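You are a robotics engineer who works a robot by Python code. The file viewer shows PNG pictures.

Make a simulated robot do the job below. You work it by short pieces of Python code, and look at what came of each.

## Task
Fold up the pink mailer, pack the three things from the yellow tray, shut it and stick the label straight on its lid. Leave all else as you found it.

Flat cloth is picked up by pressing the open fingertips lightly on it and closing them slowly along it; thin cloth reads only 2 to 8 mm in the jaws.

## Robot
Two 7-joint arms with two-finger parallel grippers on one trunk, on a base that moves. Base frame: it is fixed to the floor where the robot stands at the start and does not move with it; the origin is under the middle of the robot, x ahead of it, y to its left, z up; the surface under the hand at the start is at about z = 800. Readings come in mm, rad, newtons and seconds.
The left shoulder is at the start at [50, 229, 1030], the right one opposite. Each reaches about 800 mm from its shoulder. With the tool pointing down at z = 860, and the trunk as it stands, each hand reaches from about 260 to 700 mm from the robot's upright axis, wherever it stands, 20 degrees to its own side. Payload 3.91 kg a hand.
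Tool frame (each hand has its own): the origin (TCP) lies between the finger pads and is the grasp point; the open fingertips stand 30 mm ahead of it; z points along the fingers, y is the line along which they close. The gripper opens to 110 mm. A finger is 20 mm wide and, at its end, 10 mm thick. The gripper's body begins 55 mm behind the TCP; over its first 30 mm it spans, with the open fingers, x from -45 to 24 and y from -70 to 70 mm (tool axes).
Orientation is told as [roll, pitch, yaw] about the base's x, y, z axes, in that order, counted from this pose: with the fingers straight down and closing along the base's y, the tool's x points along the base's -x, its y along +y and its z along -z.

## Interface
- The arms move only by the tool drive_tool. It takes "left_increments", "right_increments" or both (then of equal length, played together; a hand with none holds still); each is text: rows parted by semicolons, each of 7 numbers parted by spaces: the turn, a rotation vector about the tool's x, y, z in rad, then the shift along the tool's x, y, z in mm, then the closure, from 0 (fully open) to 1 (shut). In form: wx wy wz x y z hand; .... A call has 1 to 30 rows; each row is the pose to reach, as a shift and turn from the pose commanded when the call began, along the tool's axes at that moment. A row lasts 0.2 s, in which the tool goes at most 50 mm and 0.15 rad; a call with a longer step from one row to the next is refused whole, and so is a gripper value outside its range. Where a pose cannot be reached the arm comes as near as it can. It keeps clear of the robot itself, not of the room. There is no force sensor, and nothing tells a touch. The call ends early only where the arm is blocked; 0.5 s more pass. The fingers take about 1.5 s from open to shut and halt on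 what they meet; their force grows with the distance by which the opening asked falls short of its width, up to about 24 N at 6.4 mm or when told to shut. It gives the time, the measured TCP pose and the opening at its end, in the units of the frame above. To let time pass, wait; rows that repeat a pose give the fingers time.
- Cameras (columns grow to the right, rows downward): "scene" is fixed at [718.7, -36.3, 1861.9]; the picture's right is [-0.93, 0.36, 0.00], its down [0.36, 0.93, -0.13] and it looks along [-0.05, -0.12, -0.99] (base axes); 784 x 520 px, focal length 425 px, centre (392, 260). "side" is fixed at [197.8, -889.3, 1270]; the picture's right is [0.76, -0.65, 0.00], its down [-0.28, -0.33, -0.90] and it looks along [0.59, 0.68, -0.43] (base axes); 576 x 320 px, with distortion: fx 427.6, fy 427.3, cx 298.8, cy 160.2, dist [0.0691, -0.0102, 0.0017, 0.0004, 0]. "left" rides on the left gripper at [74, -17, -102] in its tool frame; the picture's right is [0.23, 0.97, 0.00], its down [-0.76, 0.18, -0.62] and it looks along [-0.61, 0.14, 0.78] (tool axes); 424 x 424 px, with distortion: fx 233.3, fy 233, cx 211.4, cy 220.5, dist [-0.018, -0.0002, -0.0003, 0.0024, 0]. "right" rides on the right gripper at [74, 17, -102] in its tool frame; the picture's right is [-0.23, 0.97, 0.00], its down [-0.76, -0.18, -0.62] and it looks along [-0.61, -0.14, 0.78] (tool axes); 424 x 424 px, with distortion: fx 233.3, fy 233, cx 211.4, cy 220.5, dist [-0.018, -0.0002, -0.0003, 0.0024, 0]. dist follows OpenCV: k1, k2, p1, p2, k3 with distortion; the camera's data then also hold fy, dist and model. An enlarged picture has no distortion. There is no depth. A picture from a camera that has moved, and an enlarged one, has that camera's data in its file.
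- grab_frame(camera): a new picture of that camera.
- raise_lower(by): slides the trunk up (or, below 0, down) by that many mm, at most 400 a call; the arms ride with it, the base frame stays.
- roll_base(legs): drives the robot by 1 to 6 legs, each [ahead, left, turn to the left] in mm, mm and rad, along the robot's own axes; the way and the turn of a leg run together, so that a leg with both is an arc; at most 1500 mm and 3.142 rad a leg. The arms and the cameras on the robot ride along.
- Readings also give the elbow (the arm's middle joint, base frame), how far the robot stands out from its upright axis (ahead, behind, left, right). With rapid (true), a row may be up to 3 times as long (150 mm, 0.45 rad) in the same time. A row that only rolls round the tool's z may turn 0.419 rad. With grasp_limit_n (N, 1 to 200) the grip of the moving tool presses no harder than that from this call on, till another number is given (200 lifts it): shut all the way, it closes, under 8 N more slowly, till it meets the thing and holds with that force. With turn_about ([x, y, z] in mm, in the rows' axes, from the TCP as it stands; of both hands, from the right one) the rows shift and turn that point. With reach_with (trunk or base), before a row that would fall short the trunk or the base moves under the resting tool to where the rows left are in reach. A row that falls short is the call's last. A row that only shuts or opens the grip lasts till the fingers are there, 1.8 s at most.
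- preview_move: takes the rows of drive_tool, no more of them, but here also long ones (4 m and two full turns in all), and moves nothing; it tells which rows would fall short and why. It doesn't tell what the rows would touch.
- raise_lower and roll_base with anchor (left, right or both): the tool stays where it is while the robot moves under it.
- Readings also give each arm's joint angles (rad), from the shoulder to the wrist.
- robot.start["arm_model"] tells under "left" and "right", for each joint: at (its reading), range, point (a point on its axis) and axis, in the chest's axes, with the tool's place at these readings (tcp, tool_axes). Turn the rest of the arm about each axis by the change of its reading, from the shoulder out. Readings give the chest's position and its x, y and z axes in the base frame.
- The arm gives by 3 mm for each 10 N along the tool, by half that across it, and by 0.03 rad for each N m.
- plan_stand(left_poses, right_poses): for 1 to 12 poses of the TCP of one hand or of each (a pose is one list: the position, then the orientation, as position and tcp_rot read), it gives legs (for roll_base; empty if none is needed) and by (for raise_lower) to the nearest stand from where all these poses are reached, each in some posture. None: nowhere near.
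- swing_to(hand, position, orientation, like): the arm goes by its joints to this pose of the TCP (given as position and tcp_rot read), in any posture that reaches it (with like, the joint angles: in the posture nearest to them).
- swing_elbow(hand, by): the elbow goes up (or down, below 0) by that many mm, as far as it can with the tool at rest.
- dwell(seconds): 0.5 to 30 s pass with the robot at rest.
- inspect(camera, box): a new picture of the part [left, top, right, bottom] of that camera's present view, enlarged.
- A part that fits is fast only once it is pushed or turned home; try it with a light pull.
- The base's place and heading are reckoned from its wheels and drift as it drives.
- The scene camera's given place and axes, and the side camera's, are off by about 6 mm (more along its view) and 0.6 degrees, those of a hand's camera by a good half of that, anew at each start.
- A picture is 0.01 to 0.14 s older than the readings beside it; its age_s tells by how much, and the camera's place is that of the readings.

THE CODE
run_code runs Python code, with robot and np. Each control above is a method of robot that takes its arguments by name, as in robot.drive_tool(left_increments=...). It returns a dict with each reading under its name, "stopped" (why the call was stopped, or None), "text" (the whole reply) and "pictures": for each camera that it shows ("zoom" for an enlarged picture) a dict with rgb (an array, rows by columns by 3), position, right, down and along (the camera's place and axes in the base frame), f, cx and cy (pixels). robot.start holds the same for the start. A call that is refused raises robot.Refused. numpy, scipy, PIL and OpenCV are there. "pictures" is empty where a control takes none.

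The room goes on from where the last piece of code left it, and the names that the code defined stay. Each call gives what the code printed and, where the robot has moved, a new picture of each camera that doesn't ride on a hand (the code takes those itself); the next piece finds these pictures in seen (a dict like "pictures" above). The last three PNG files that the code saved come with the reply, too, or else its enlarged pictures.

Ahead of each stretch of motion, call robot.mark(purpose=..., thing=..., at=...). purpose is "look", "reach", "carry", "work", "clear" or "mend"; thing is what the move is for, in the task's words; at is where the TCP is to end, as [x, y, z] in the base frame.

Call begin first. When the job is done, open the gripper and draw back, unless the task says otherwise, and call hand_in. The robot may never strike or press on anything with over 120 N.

Request:
begin()

```text
The code runs in /workdir/runs/start0.
clock: 0.0
left_position: [507.9, 254.3, 961.4]
left_tcp_rot: [0.0, 0.0, -0.001]
left_gripper_width: 109.6
left_joint angles: [1.515, 0.728, -1.089, 1.494, 1.489, -2.011, 0.738]
left_elbow: [293.5, 423.6, 1027.5]
right_position: [397.3, -126.8, 1025.8]
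right_tcp_rot: [0.001, -0.001, -0.002]
right_gripper_width: 109.9
right_joint angles: [1.744, 0.579, -1.166, 1.815, -1.286, 2.011, -1.812]
right_elbow: [313.9, -381.8, 1085.0]
trunk travel left (down, up): [-250.0, 253.0]
robot x, y, heading: [-2.3, 1.3, 0.003]
stands out: [556.0, 295.0, 495.0, 451.0]
chest position: [-0.1, -0.5, 1030.2]
chest axes: [[1.0, 0.0, 0.0], [0.0, 1.0, 0.0], [0.0, 0.0, 1.0]]
at 0 s; pictures: scene, side
```

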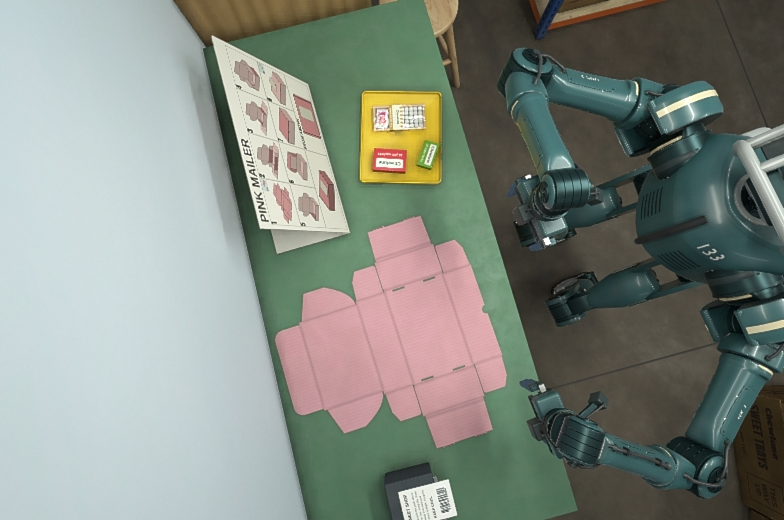

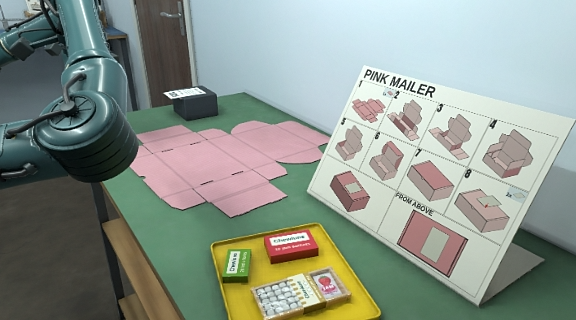

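```python
import numpy as np, cv2, json
from PIL import Image
print(robot.start.keys())
print(robot.start['text'])
print(robot.start['arm_model'])
def save(p,name): Image.fromarray(p['rgb']).save(name)
r=robot.inspect(camera='side',box=[300,55,576,310]); print(r['text']); z=r['pictures']['zoom']; print({k:v for k,v in z.items() if k!='rgb'}, z['rgb'].shape); save(z,'a.png')
r=robot.inspect(camera='scene',box=[205,30,365,260]); save(r['pictures']['zoom'],'b.png')
r=robot.inspect(camera='scene',box=[265,205,525,465]); save(r['pictures']['zoom'],'c.png')
```

```text
dict_keys(['stopped', 'text', 'clock', 'left_position', 'left_tcp_rot', 'left_gripper_width', 'left_joint angles', 'left_elbow', 'right_position', 'right_tcp_rot', 'right_gripper_width', 'right_joint angles', 'right_elbow', 'trunk travel left (down, up)', 'robot x, y, heading', 'stands out', 'chest position', 'chest axes', 'pictures', 'arm_model'])
clock: 0.0
left_position: [507.9, 254.3, 961.4]
left_tcp_rot: [0.0, 0.0, -0.001]
left_gripper_width: 109.6
left_joint angles: [1.515, 0.728, -1.089, 1.494, 1.489, -2.011, 0.738]
left_elbow: [293.5, 423.6, 1027.5]
right_position: [397.3, -126.8, 1025.8]
right_tcp_rot: [0.001, -0.001, -0.002]
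right_gripper_width: 109.9
right_joint angles: [1.744, 0.579, -1.166, 1.815, -1.286, 2.011, -1.812]
right_elbow: [313.9, -381.8, 1085.0]
trunk travel left (down, up): [-250.0, 253.0]
robot x, y, heading: [-2.3, 1.3, 0.003]
stands out: [556.0, 295.0, 495.0, 451.0]
chest position: [-0.1, -0.5, 1030.2]
chest axes: [[1.0, 0.0, 0.0], [0.0, 1.0, 0.0], [0.0, 0.0, 1.0]]
{'left': {'at': [1.51547, 0.72745, -1.08961, 1.4947, 1.48911, -2.0101, 0.73897], 'range': [[-1.15192, 2.96706], [-0.40143, 2.56563], [-2.56563, 2.56563], [0.03491, 2.51327], [-2.86234, 2.86234], [-2.00713, 2.00713], [-3.00197, 3.00197]], 'point': [[50.0, 164.6, 0.0], [50.0, 229.0, 0.0], [119.3, 290.8, -3.8], [293.4, 421.9, -4.2], [371.6, 377.7, 35.1], [508.1, 253.3, 121.9], [508.1, 253.3, 66.9]], 'axis': [[0.0, -1.0, 0.0], [0.0553, 0.0, 0.9985], [-0.7457, -0.665, 0.0413], [0.2584, -0.3457, -0.9021], [-0.6691, 0.6095, -0.4252], [-0.6734, -0.7393, 0.0], [0.0, -0.0001, 1.0]], 'slides': [False, False, False, False, False, False, False], 'tcp': [508.1, 253.4, -68.1], 'tool_axes': [[-1.0, -0.0001, 0.0], [-0.0001, 1.0, 0.0001], [0.0, 0.0001, -1.0]]}, 'right': {'at': [1.74306, 0.57893, -1.16605, 1.81567, -1.28613, 2.00992, -1.81095], 'range': [[-1.15192, 2.96706], [-0.40143, 2.56563], [-2.56563, 2.56563], [0.03491, 2.51327], [-2.86234, 2.86234], [-2.00713, 2.00713], [-3.00197, 3.00197]], 'point': [[50.0, -164.6, 0.0], [50.0, -229.0, 0.0], [126.7, -279.9, 13.3], [314.2, -383.2, 53.9], [352.9, -305.7, 99.9], [396.9, -126.4, 186.6], [396.9, -126.4, 131.6]], 'axis': [[0.0, -1.0, 0.0], [0.1713, 0.0, -0.9852], [0.8246, -0.5472, 0.1434], [-0.3698, -0.3297, 0.8687], [0.2153, 0.8791, 0.4253], [-0.9713, 0.2379, 0.0], [0.0, 0.0001, -1.0]], 'slides': [False, False, False, False, False, False, False], 'tcp': [396.9, -126.4, -3.4], 'tool_axes':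 [[-1.0, 0.0001, 0.0], [0.0001, 1.0, 0.0001], [0.0, 0.0001, -1.0]]}}
1.26 times; it has an f, cx and cy of its own
{'position': array([ 197.8, -889.3, 1270. ]), 'right': array([ 0.7595, -0.6505,  0.    ]), 'down': array([-0.2813, -0.3284, -0.9017]), 'along': array([ 0.5866,  0.6848, -0.4324]), 'f': 540.0, 'cx': 208.0, 'cy': 132.5, 'age_s': 0.068} (320, 576, 3)
at 0 s; pictures: a.png, b.png, c.png
```

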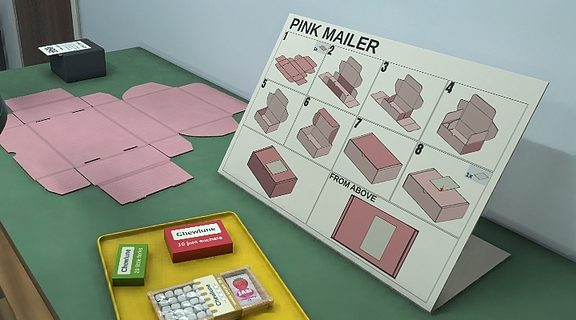

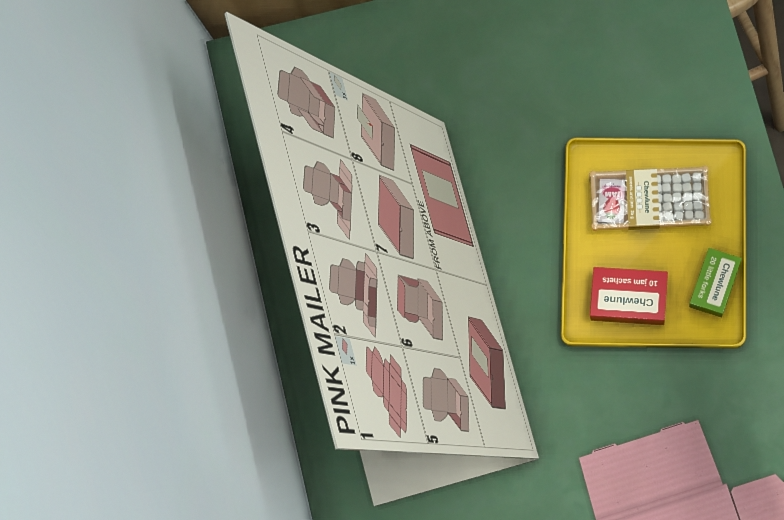

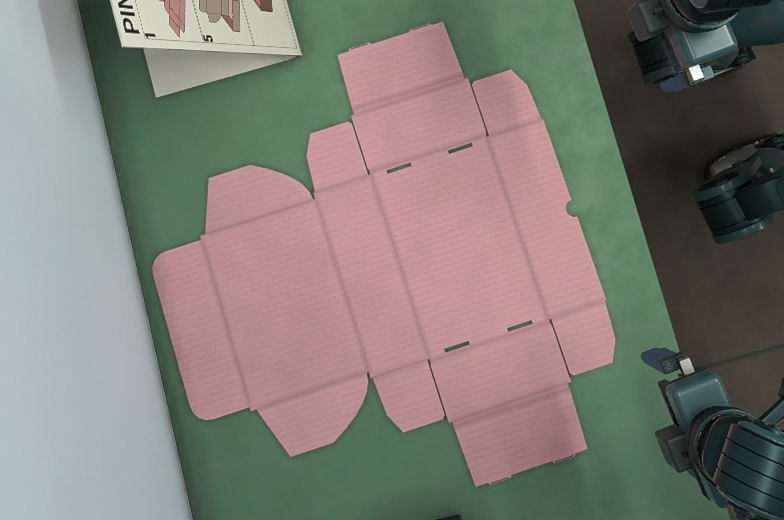

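```python
def zoom(cam,box,name,scale=1):
    r=robot.inspect(camera=cam,box=box); z=r['pictures']['zoom']
    im=Image.fromarray(z['rgb'])
    if scale!=1: im=im.resize((int(im.width*scale),int(im.height*scale)),Image.LANCZOS)
    im.save(name); return z
z=zoom('side',[335,75,445,165],'a.png',2)
z=zoom('side',[415,90,555,190],'b.png',2)
z=zoom('side',[400,150,540,240],'c.png',2)
```

```text
at 0 s; pictures: a.png, b.png, c.png
```

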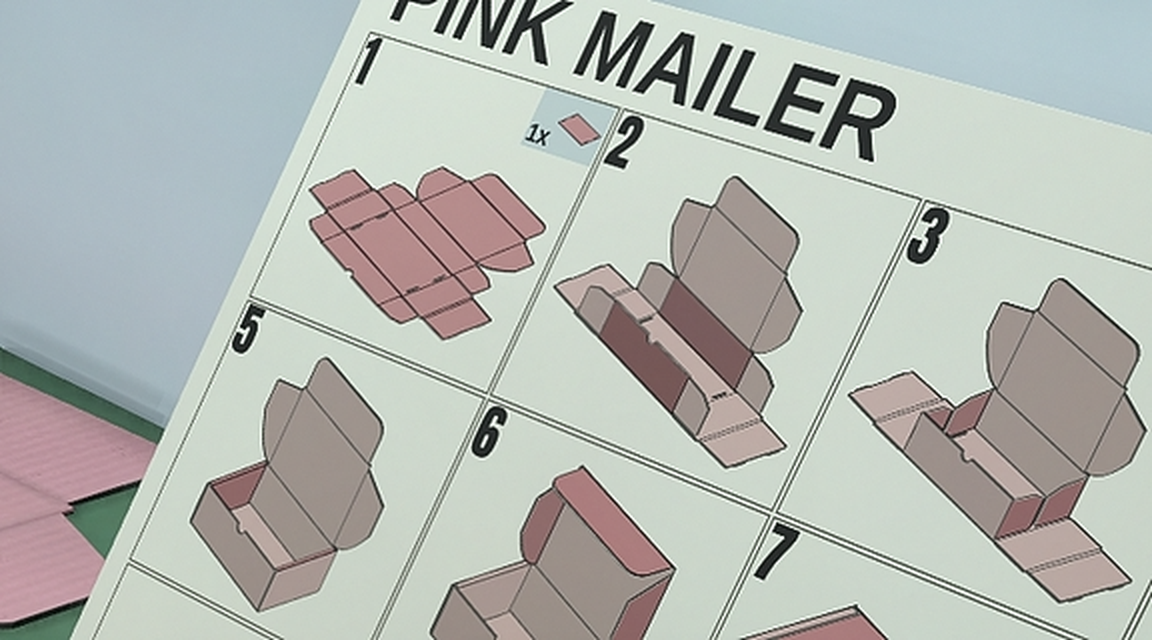

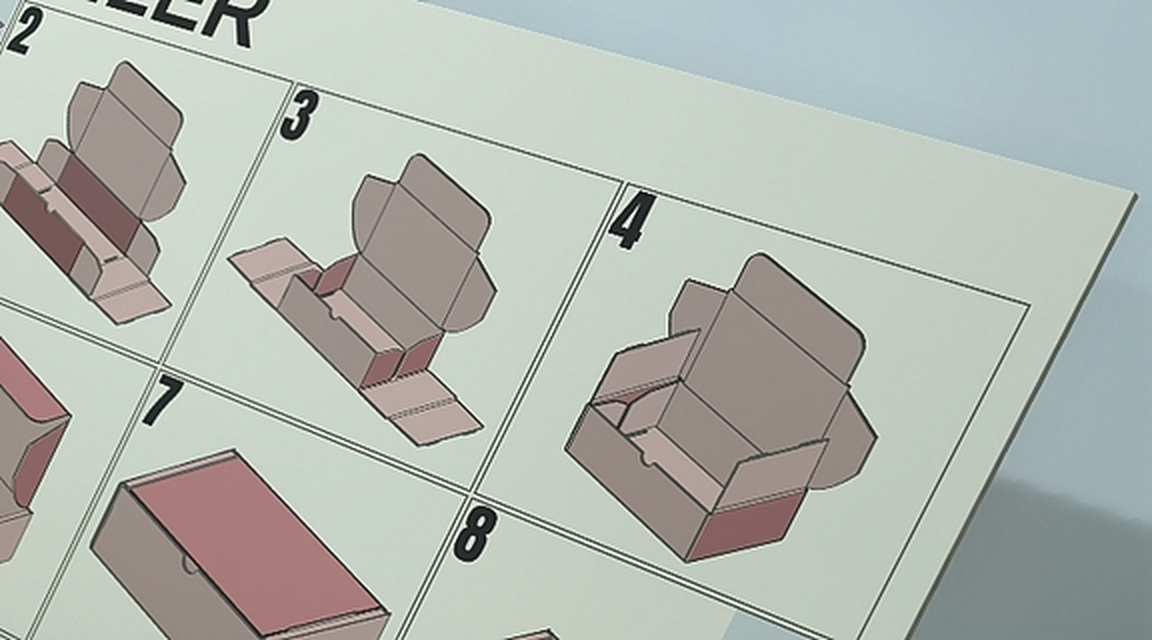

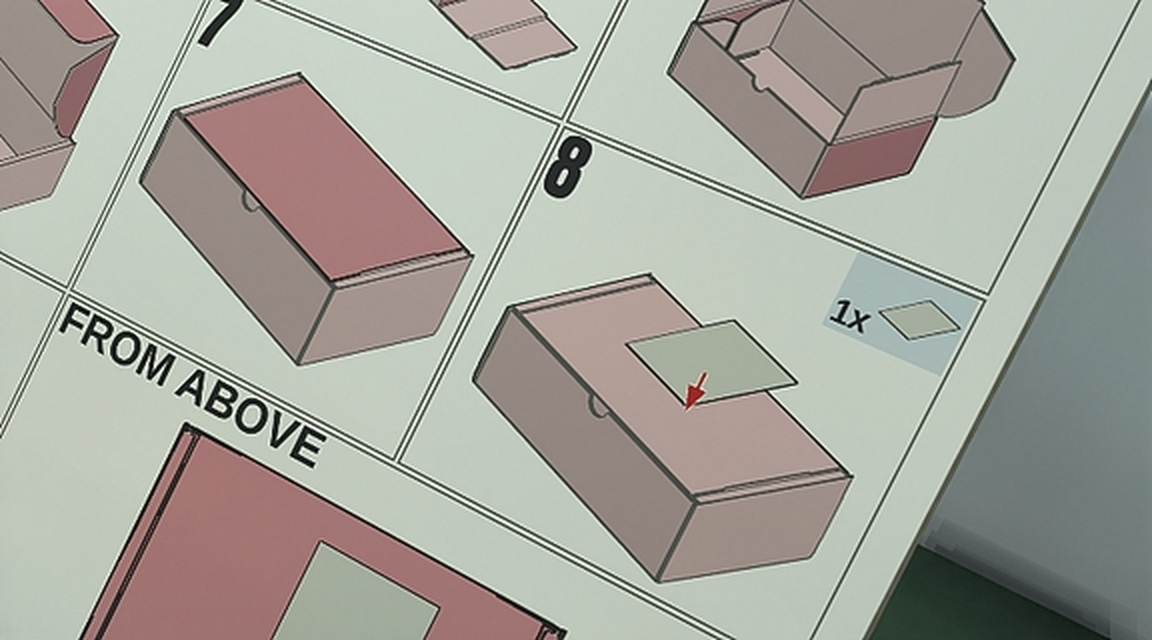

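```python
z=zoom('side',[310,160,490,290],'a.png',2)
z=zoom('scene',[360,440,480,520],'b.png',1)
z=zoom('side',[150,75,240,125],'c.png',2)
```

```text
at 0 s; pictures: a.png, b.png, c.png
```

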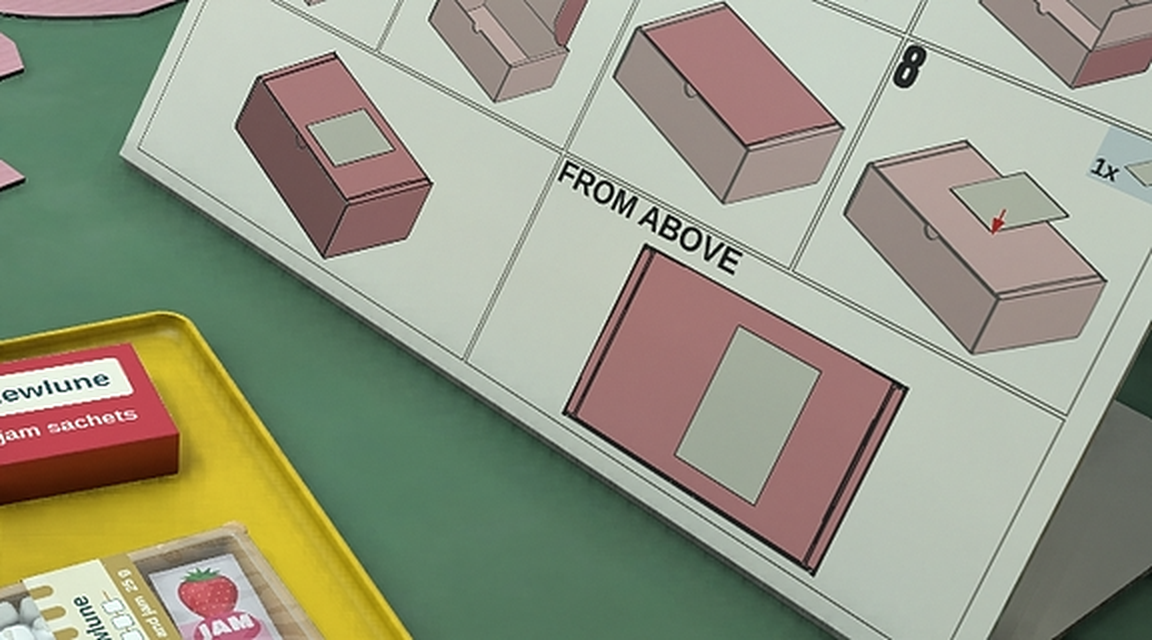

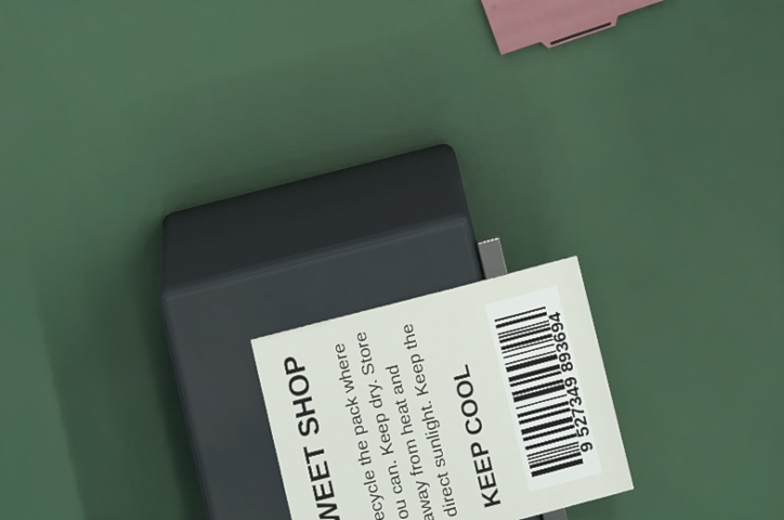

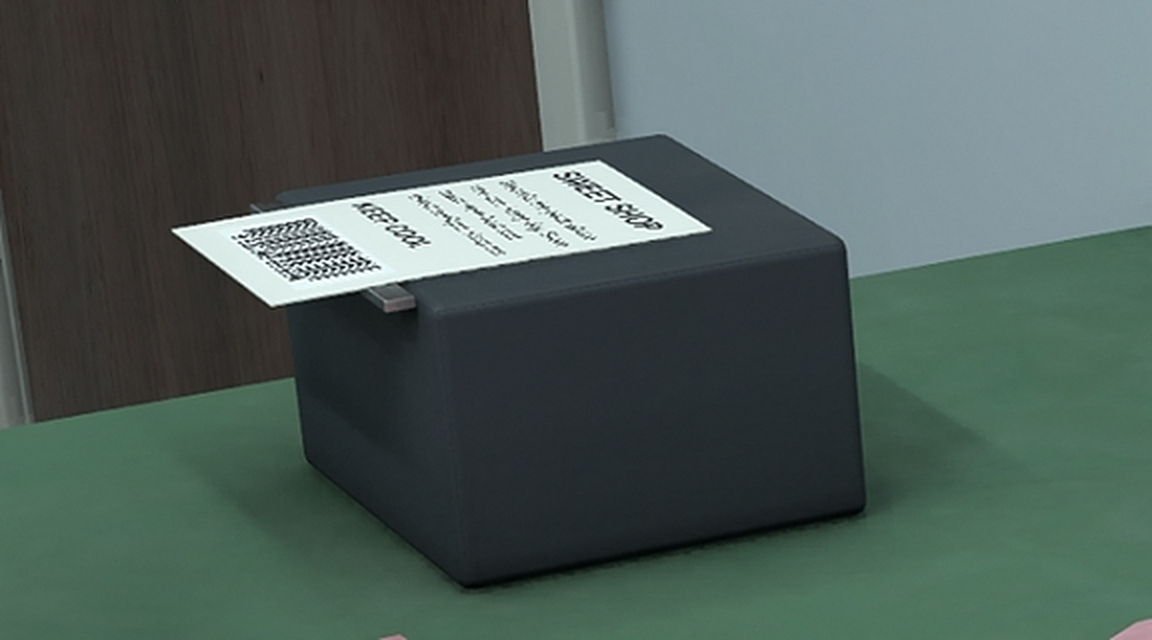

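```python
def grab(cam,name=None,scale=1):
    r=robot.grab_frame(camera=cam); z=r['pictures'][cam]
    if name:
        im=Image.fromarray(z['rgb'])
        if scale!=1: im=im.resize((int(im.width*scale),int(im.height*scale)),Image.LANCZOS)
        im.save(name)
    return z
zl=grab('left','a.png',2); zr=grab('right','b.png',2)
print({k:v for k,v in zl.items() if k!='rgb'})
print({k:v for k,v in zr.items() if k!='rgb'})
z=zoom('side',[100,100,340,230],'c.png',2)
```

```text
{'position': array([ 433.9,  235.9, 1062.9]), 'right': array([-2.265e-01,  9.740e-01,  3.000e-04]), 'down': array([0.7611, 0.1769, 0.6241]), 'along': array([ 0.6079,  0.1415, -0.7814]), 'f': 233.3, 'cx': 211.4, 'cy': 220.5, 'fy': 233.0, 'dist': array([-0.018 , -0.0002, -0.0003,  0.0024,  0.    ]), 'model': 'radial', 'age_s': 0.067}
{'position': array([ 324.2, -108.8, 1126.5]), 'right': array([ 2.274e-01,  9.738e-01, -7.000e-04]), 'down': array([ 0.7619, -0.1774,  0.623 ]), 'along': array([ 0.6066, -0.1422, -0.7823]), 'f': 233.3, 'cx': 211.4, 'cy': 220.5, 'fy': 233.0, 'dist': array([-0.018 , -0.0002, -0.0003,  0.0024,  0.    ]), 'model': 'radial', 'age_s': 0.078}
at 0 s; pictures: a.png, b.png, c.png
```

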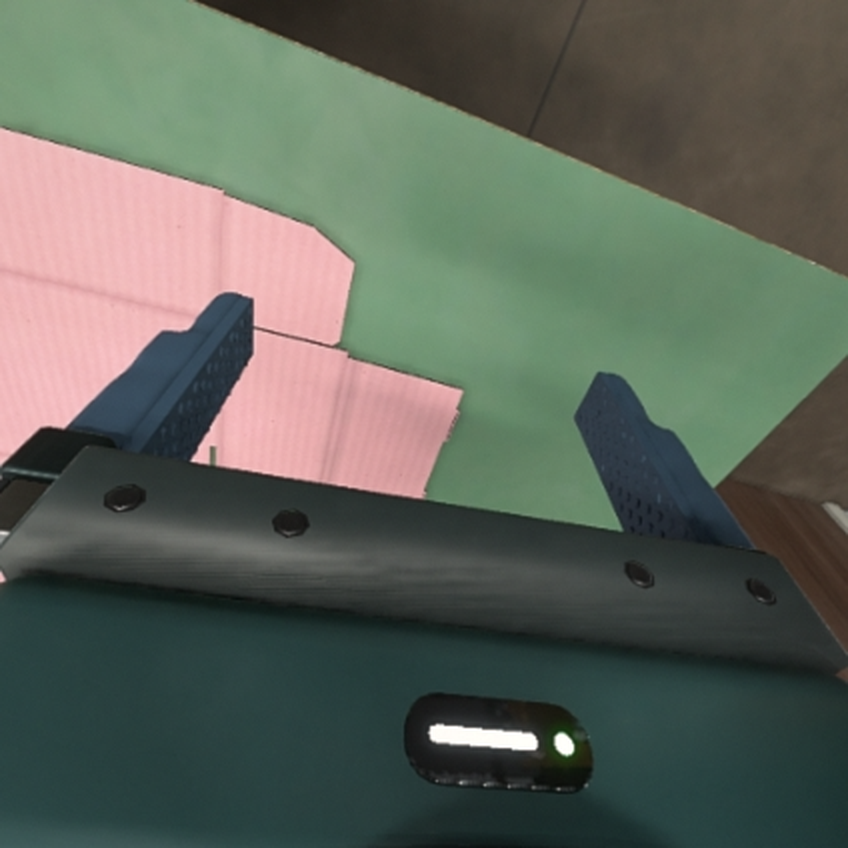

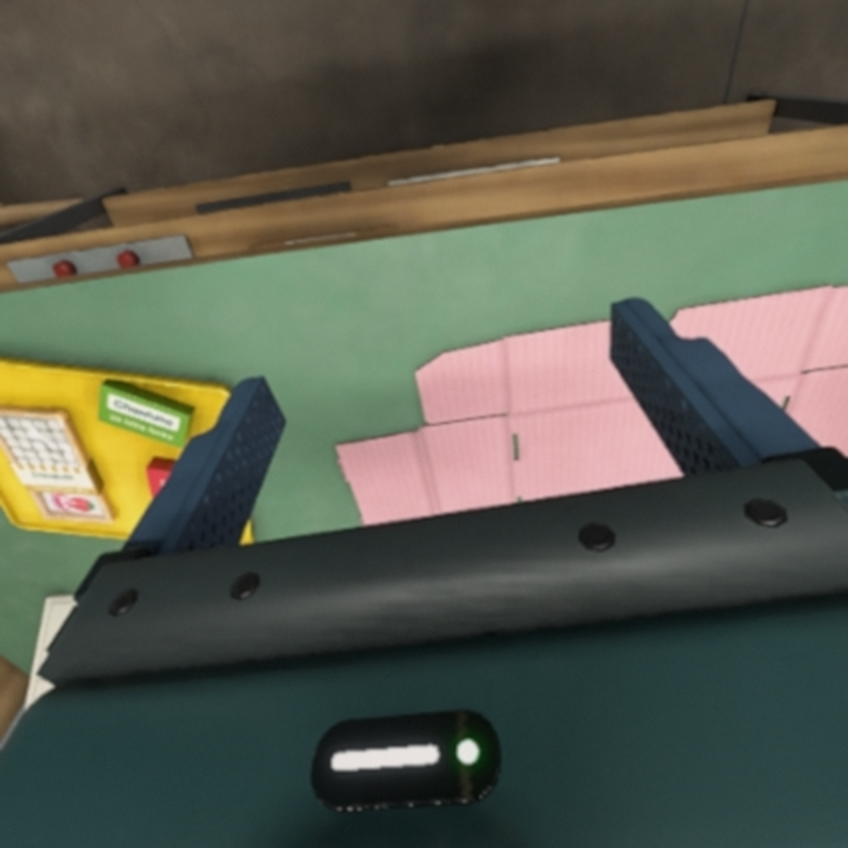

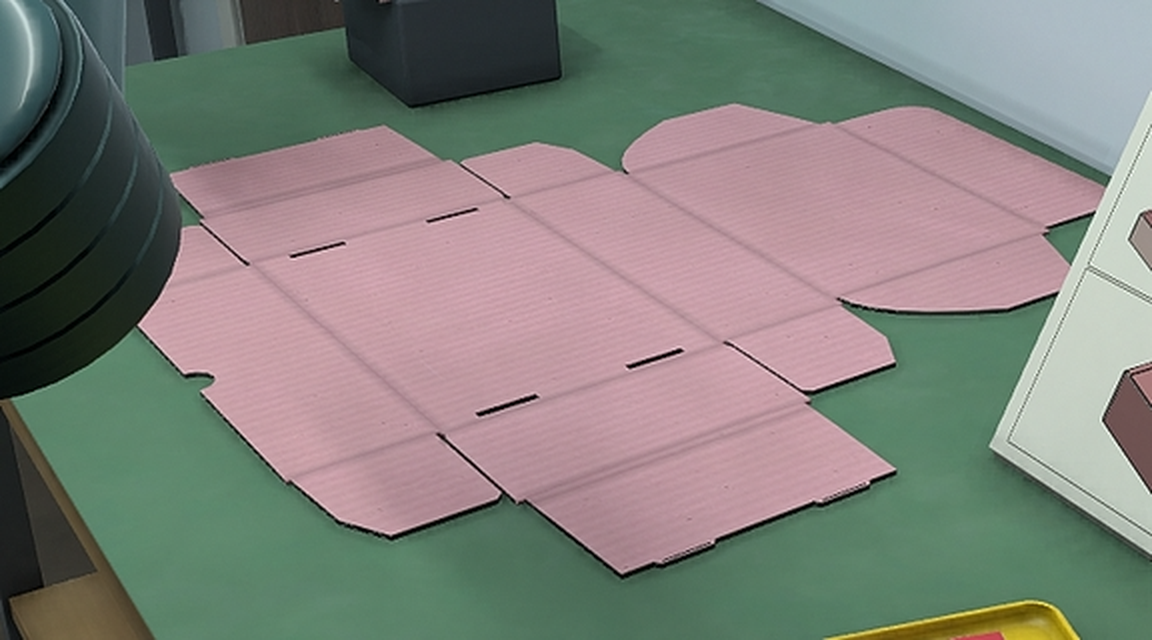

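```python
lib = r'''
import numpy as np, cv2
from PIL import Image, ImageDraw
from scipy.spatial.transform import Rotation as Rot, Slerp
def camK(z):
    return np.array([[z['f'],0,z['cx']],[0,z.get('fy',z['f']),z['cy']],[0,0,1.]]), np.array(z.get('dist',np.zeros(5)),float)
def camR(z):
    R=np.array([z['right'],z['down'],z['along']],float)
    u,s,vt=np.linalg.svd(R); return u@vt
def proj(z,P):
    P=np.atleast_2d(np.array(P,float)); K,D=camK(z); R=camR(z)
    Q=(P-np.array(z['position']))@R.T
    uv,_=cv2.projectPoints(Q.reshape(-1,1,3),np.zeros(3),np.zeros(3),K,D)
    return uv.reshape(-1,2)
def ray(z,uv):
    K,D=camK(z); R=camR(z)
    n=cv2.undistortPoints(np.array(uv,float).reshape(-1,1,2),K,D).reshape(-1,2)
    d=np.c_[n,np.ones(len(n))]@R
    return np.array(z['position'],float), d/np.linalg.norm(d,axis=1,keepdims=True)
def onz(z,uv,h):
    o,d=ray(z,uv); t=(h-o[2])/d[:,2]; return o+d*t[:,None]
def tri(obs):
    A=np.zeros((3,3)); b=np.zeros(3); L=[]
    for z,uv in obs:
        o,d=ray(z,uv); d=d[0]; M=np.eye(3)-np.outer(d,d); A+=M; b+=M@o; L.append((M,o))
    p=np.linalg.solve(A,b); return p,[float(np.linalg.norm(M@(p-o))) for M,o in L]
'''
open('lib.py','w').write(lib); exec(lib)
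# enlarged tiles of the scene camera over the blank
tiles=[]
for cy in (250,325,400):
    for cx in (335,445):
        r=robot.inspect(camera='scene',box=[cx-72,cy-48,cx+72,cy+48]); tiles.append(r['pictures']['zoom'])
r=robot.inspect(camera='scene',box=[390-72,430-48,390+72,430+48]); tiles.append(r['pictures']['zoom'])
r=robot.inspect(camera='scene',box=[460-72,430-48,460+72,430+48]); tiles.append(r['pictures']['zoom'])
print({k:v for k,v in tiles[0].items() if k!='rgb'})
def ortho(zs,x0,x1,y0,y1,h,s=2.0,F=None):
    # picture: up = +x, left = +y
    xs=np.arange(x1,x0,-1/s); ys=np.arange(y1,y0,-1/s)
    X,Y=np.meshgrid(xs,ys,indexing='ij'); P=np.c_[X.ravel(),Y.ravel(),np.full(X.size,h)]
    if F is not None: P=F(P)
    out=np.zeros(X.shape+(3,),np.uint8); best=np.full(X.shape,-1e9)
    for z in zs:
        R=camR(z); Q=(P-z['position'])@R.T
        if 'dist' in z: uv=proj(z,P)
        else: uv=Q[:,:2]/Q[:,2:]*z['f']+[z['cx'],z['cy']]
        u=uv[:,0].reshape(X.shape).astype(np.float32); v=uv[:,1].reshape(X.shape).astype(np.float32)
        H,W=z['rgb'].shape[:2]
        sc=np.minimum(np.minimum(u,W-u),np.minimum(v,H-v))
        im=cv2.remap(z['rgb'],u-0.5,v-0.5,cv2.INTER_CUBIC)
        m=(sc>best)&(sc>0); out[m]=im[m]; best[m]=sc[m]
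    return out
o=ortho(tiles,520,1180,-300,380,802,1.5)
Image.fromarray(o).save('a.png'); print(o.shape)
```

```text
{'position': array([ 718.7,  -36.3, 1861.9]), 'right': array([-0.9335,  0.3586,  0.    ]), 'down': array([ 0.3557,  0.9261, -0.1261]), 'along': array([-0.0452, -0.1177, -0.992 ]), 'f': 2301.9, 'cx': 700.8, 'cy': 314.2, 'age_s': 0.089}
(990, 1020, 3)
at 0 s; pictures: a.png
```

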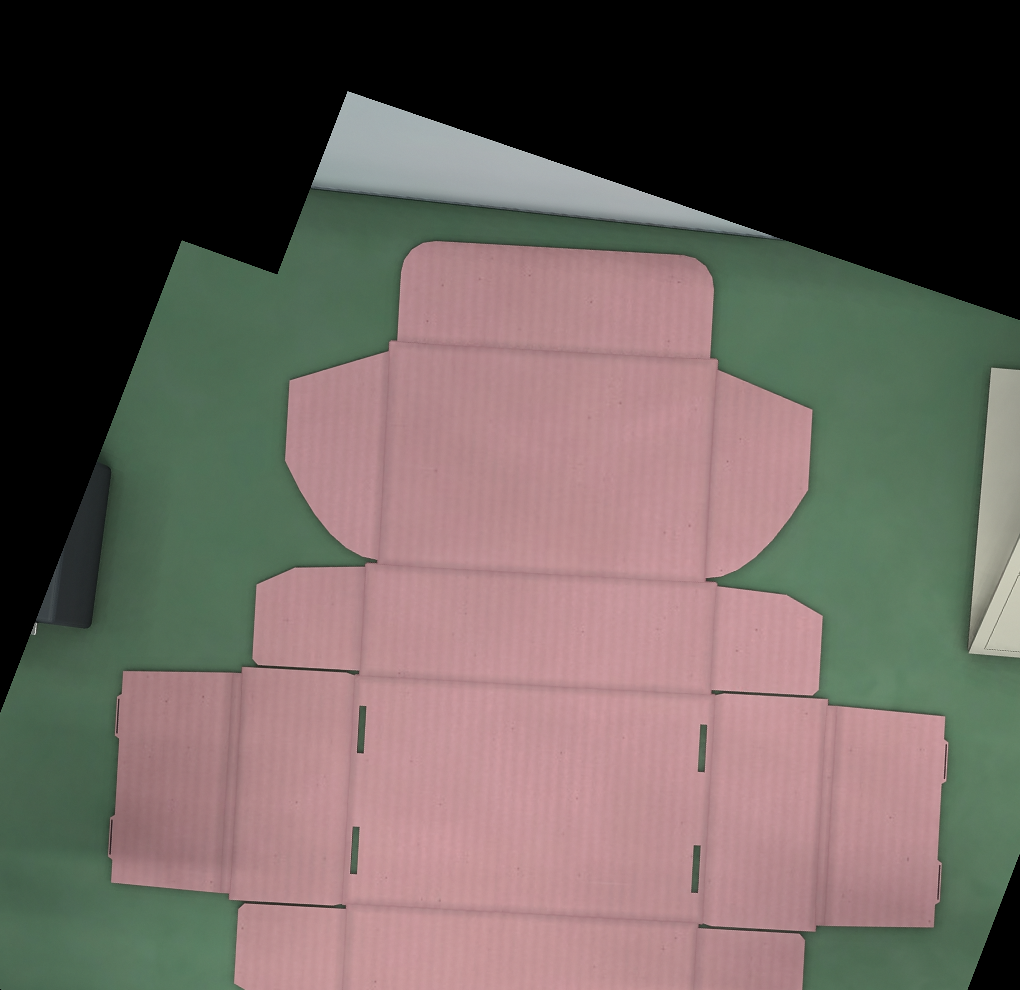

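```python
o=ortho(tiles,450,1050,-290,340,802,1.6)
Image.fromarray(o).save('a.png')
def ztiles(cam,centers,hw,hh):
    out=[]
    for cx,cy in centers:
        r=robot.inspect(camera=cam,box=[cx-hw,cy-hh,cx+hw,cy+hh]); out.append(r['pictures']['zoom'])
    return out
tl=ztiles('left',[(60,120),(60,200),(160,130),(160,200),(230,200)],55,55)
tr=ztiles('right',[(200,210),(280,200),(360,180),(365,210),(60,220),(130,220)],55,55)
ts=ztiles('side',[(170,150),(170,190),(240,150),(240,190),(295,140)],54,30)
Image.fromarray(ortho(tl,450,1050,-290,340,802,1.6)).save('b.png')
Image.fromarray(ortho(tr,450,1050,-290,340,802,1.6)).save('c.png')
```

```text
at 0 s; pictures: a.png, b.png, c.png
```

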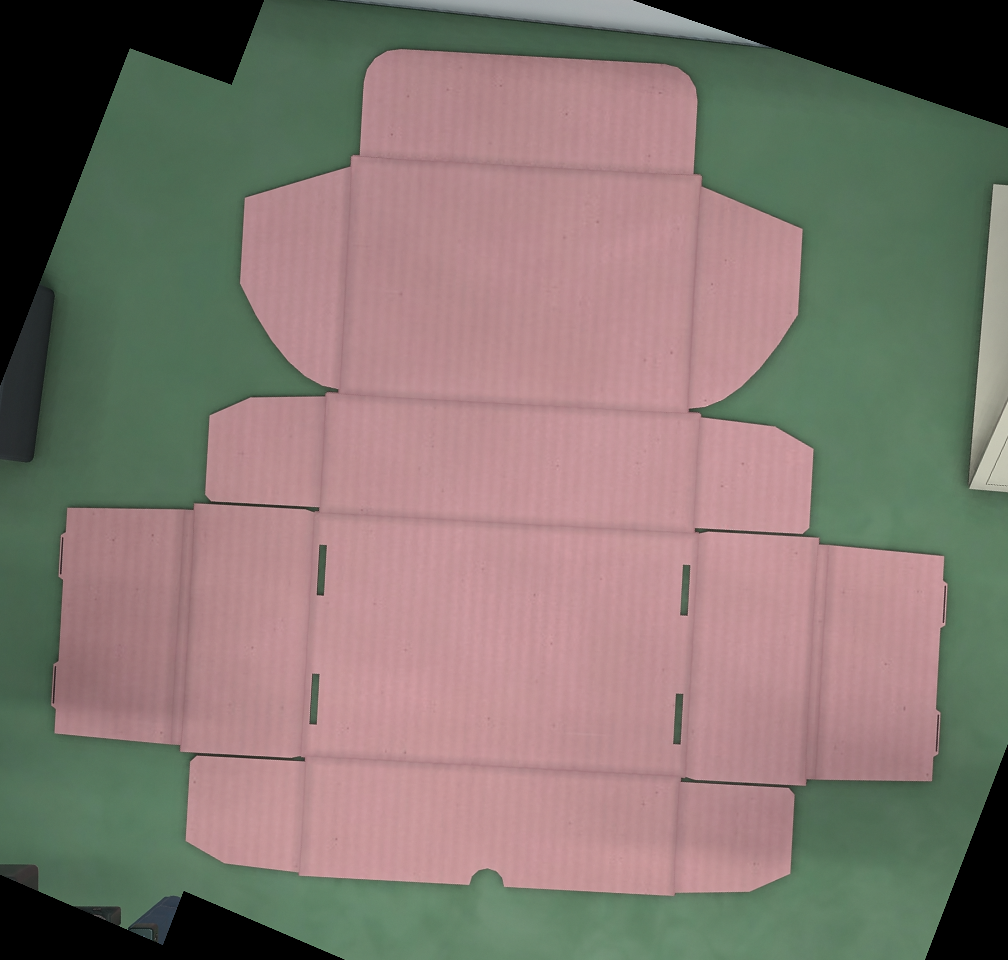

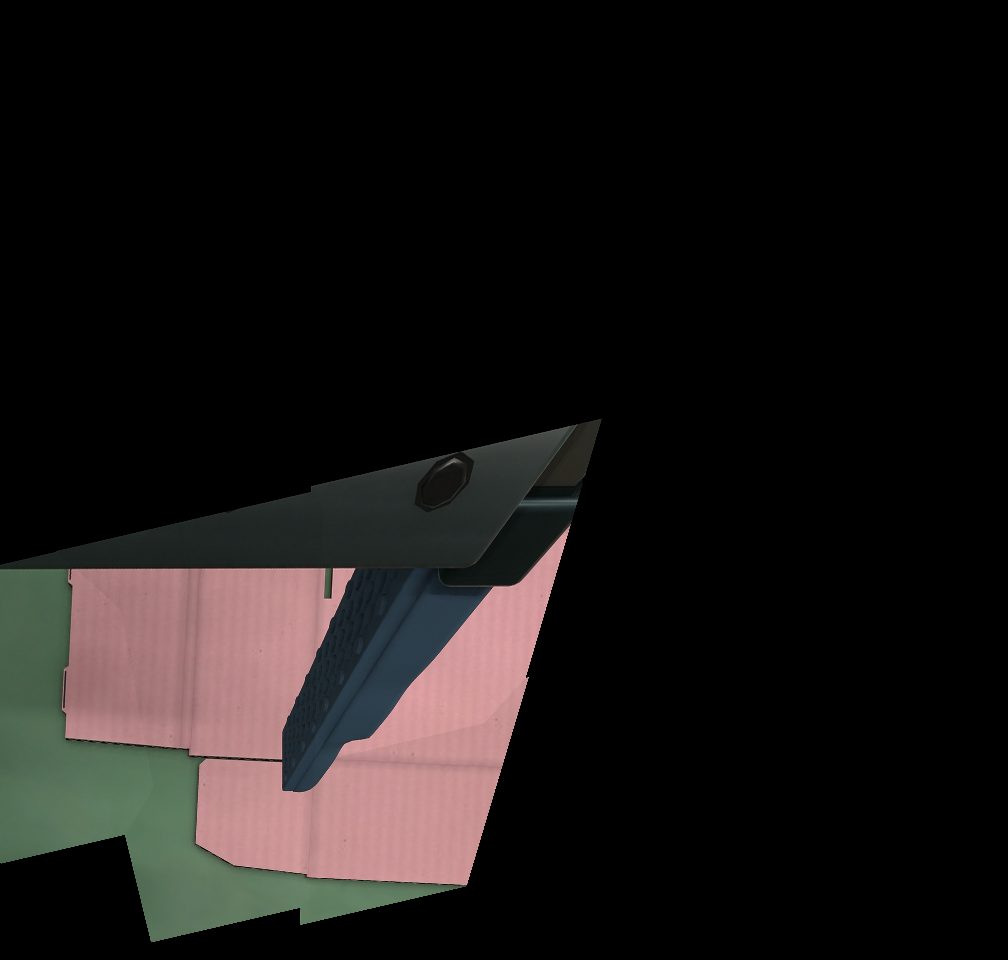

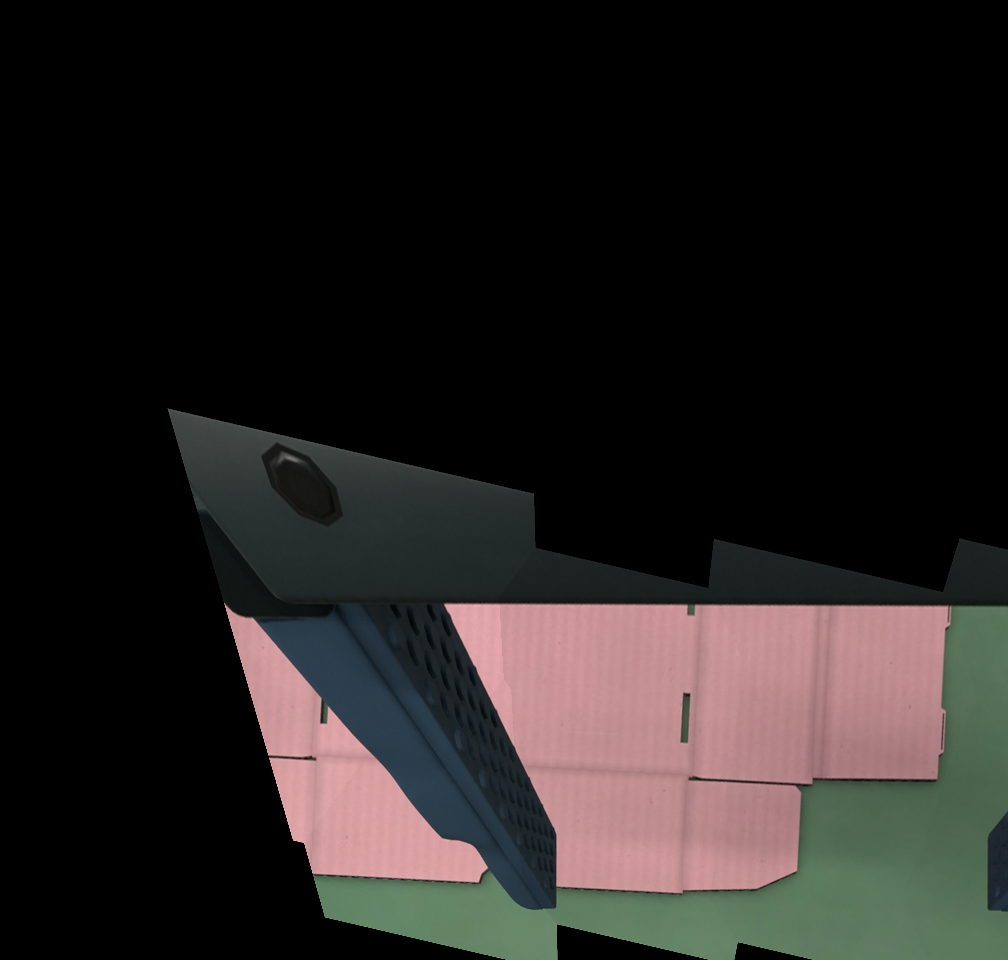

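```python
z=zoom('side',[160,180,256,233],'a.png',2)
z=zoom('side',[245,125,341,178],'b.png',2)
z=zoom('right',[160,160,270,270],'c.png',2)
```

```text
at 0 s; pictures: a.png, b.png, c.png
```

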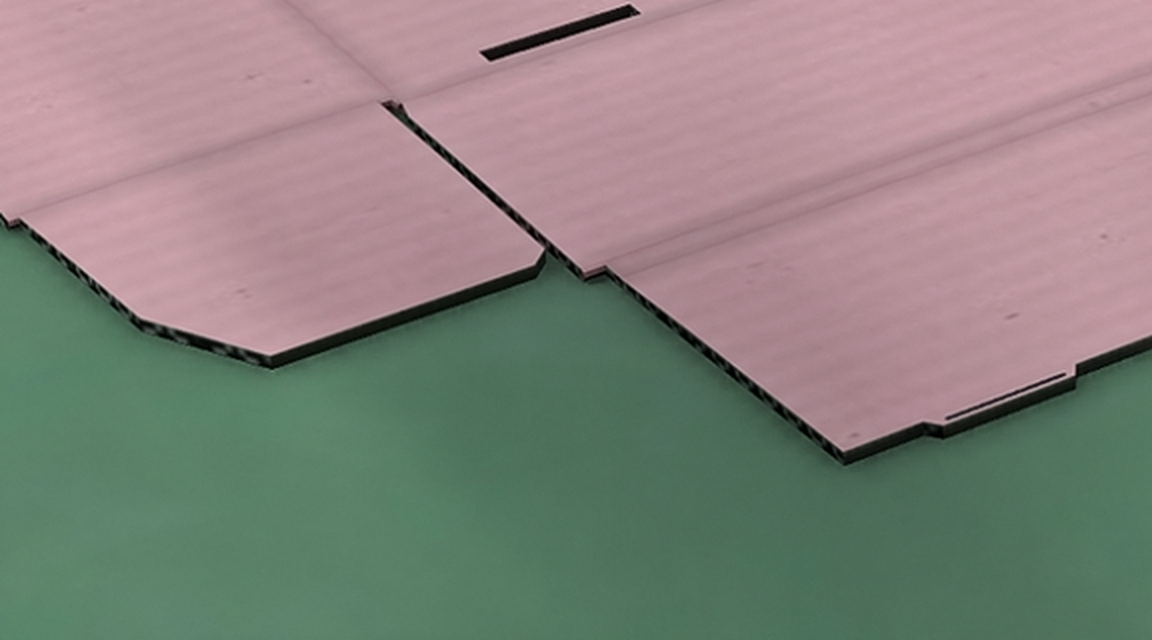

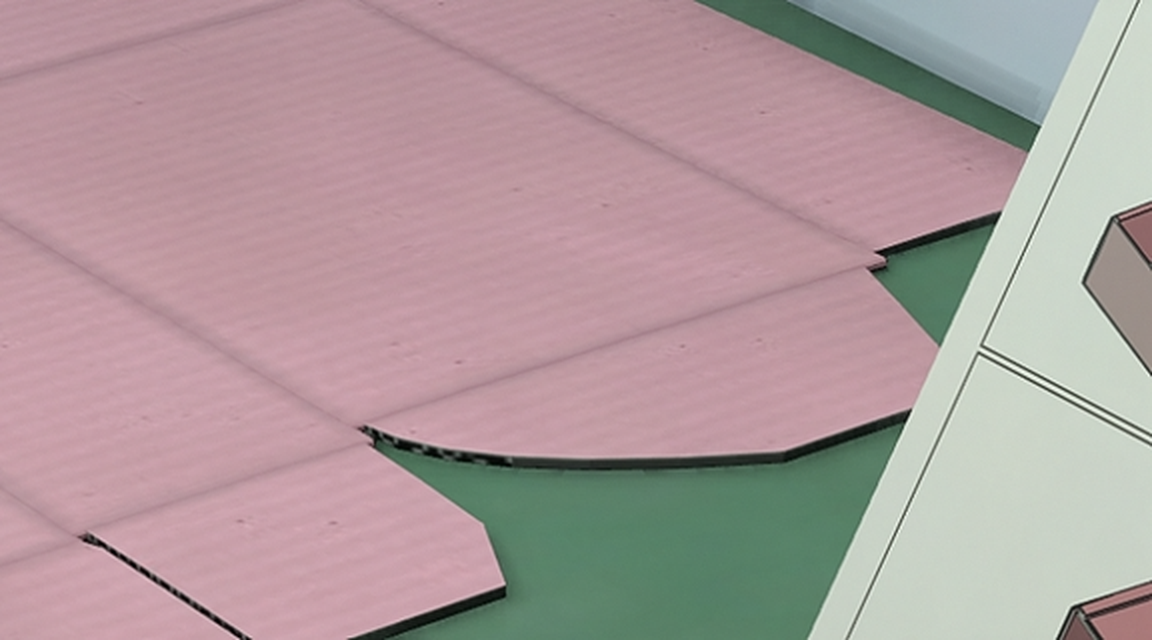

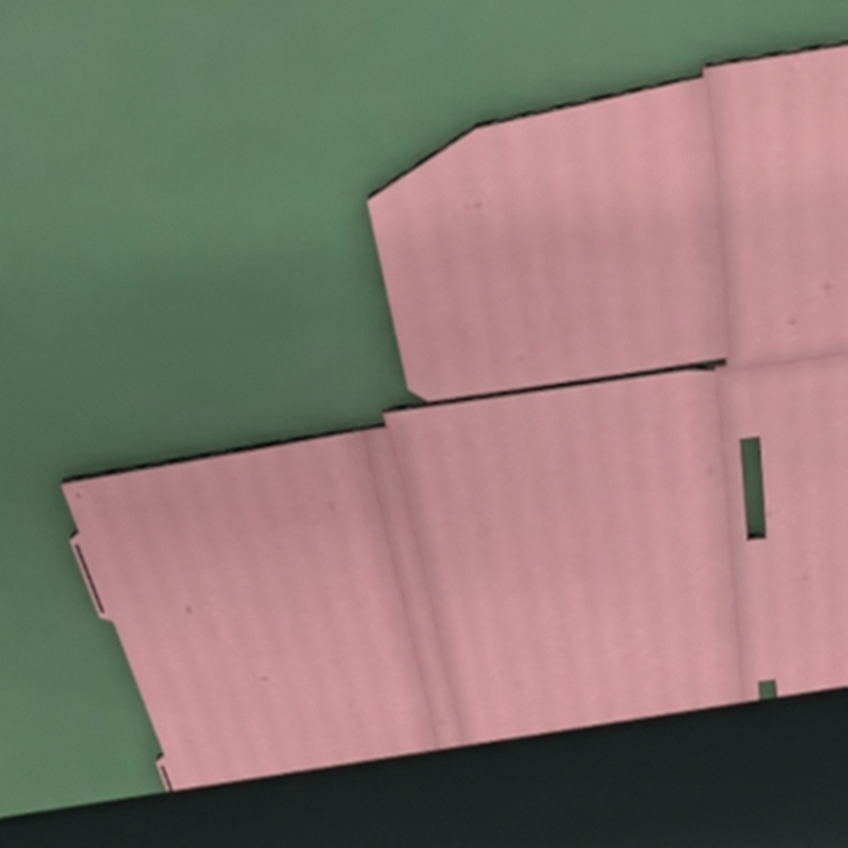

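```python
z=zoom('left',[60,110,170,220],'a.png',2)
z=zoom('scene',[500,360,620,470],'b.png',1)
z=zoom('side',[205,215,385,320],'c.png',2)
```

```text
at 0 s; pictures: a.png, b.png, c.png
```

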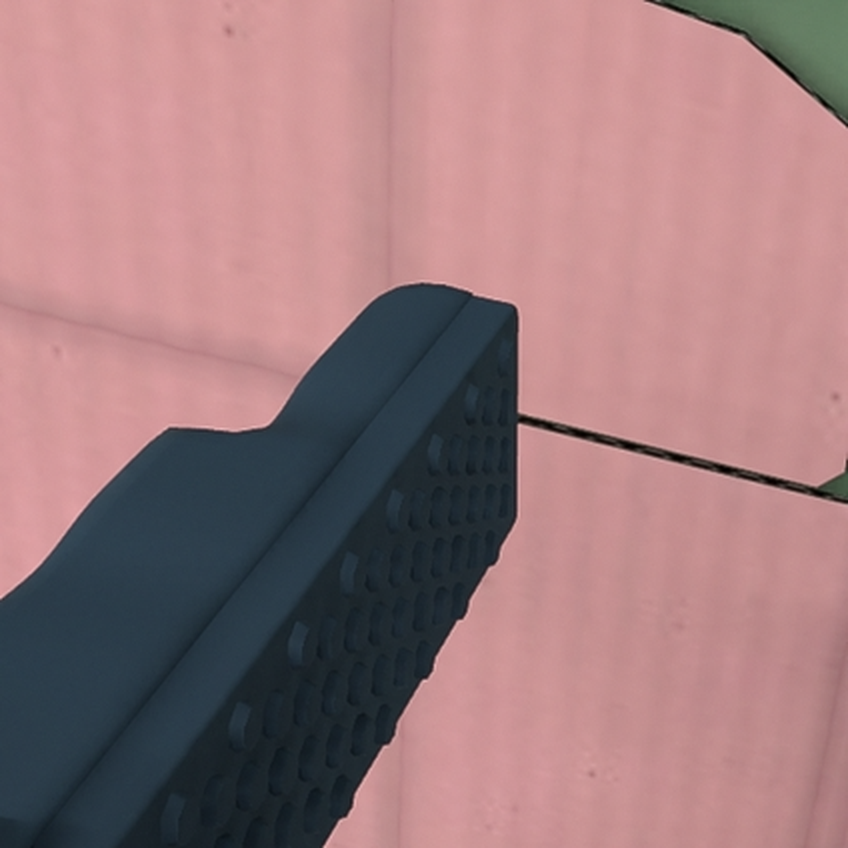

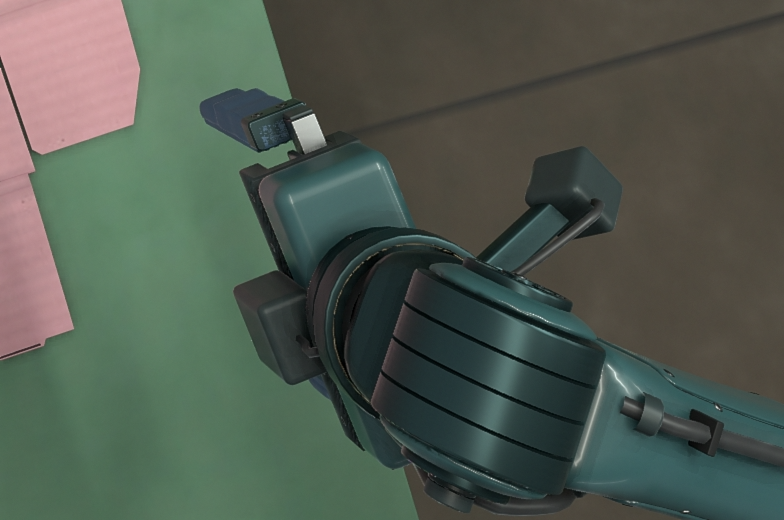

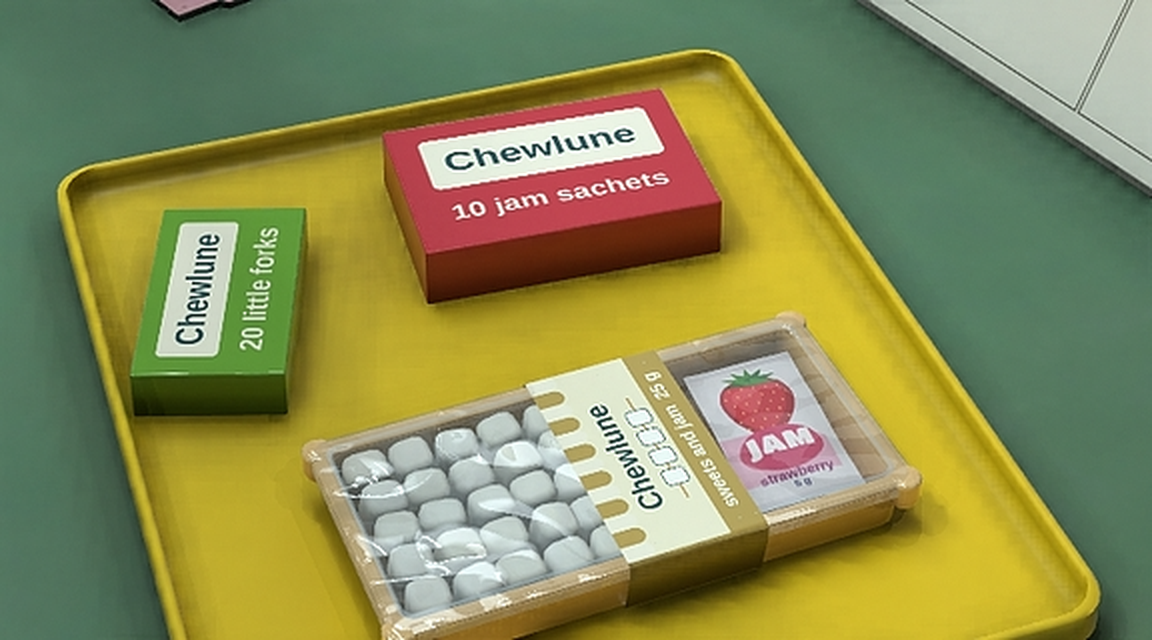

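```python
zs0=grab('side'); zc0=grab('scene')
r=robot.inspect(camera='side',box=[380,195,500,290]); z=r['pictures']['zoom']
save(z,'a.png')
print(onz(zc0,[(425,0),(577,511),(203,48),(307,520)],800).round(0))
print('wheels',onz(zc0,[(547,305),(560,325),(550,290)],60).round(0), 'chest',onz(zc0,[(637,238)],1080).round(0))
big=ztiles('scene',[(300,130),(430,130),(300,330),(450,330),(350,470),(500,470)],130,110)
Image.fromarray(ortho(big,380,1100,-620,560,800,0.85)).save('b.png')
```

```text
[[ 330. -798.  800.]
 [ 478.  546.  800.]
 [ 939. -881.  800.]
 [1075.  338.  800.]]
wheels [[ 95. 163.  60.]
 [ 78. 259.  60.]
 [ 58. 109.  60.]] chest [[ 241.   -4. 1080.]]
Traceback (most recent call last):
  File "code9", line 7, in <module>
    big=ztiles('scene',[(300,130),(430,130),(300,330),(450,330),(350,470),(500,470)],130,110)
  File "code6", line 7, in ztiles
    r=robot.inspect(camera=cam,box=[cx-hw,cy-hh,cx+hw,cy+hh]); out.append(r['pictures']['zoom'])
Refused: 580 is not a number from 0 to 520
at 0 s; pictures: a.png
```

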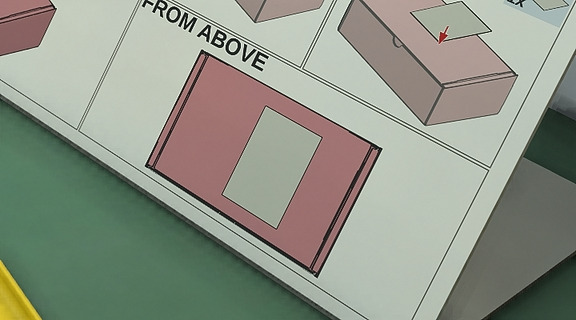

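```python
src=np.float32([[203,50],[382,149],[318,277],[146,166]]); dst=np.float32([[40,40],[40+244*3,40],[40+244*3,40+157*3],[40,40+157*3]])
Hm=cv2.getPerspectiveTransform(src,dst)
Image.fromarray(cv2.warpPerspective(z['rgb'],Hm,(820,560),flags=cv2.INTER_CUBIC)).save('a.png')
big=ztiles('scene',[(300,110),(430,110),(300,280),(450,280),(350,410),(500,410)],130,110)
Image.fromarray(ortho(big,330,1100,-620,560,800,0.85)).save('b.png')
zz=zoom('scene',[490,150,690,350],'c.png')
```

```text
at 0 s; pictures: a.png, b.png, c.png
```

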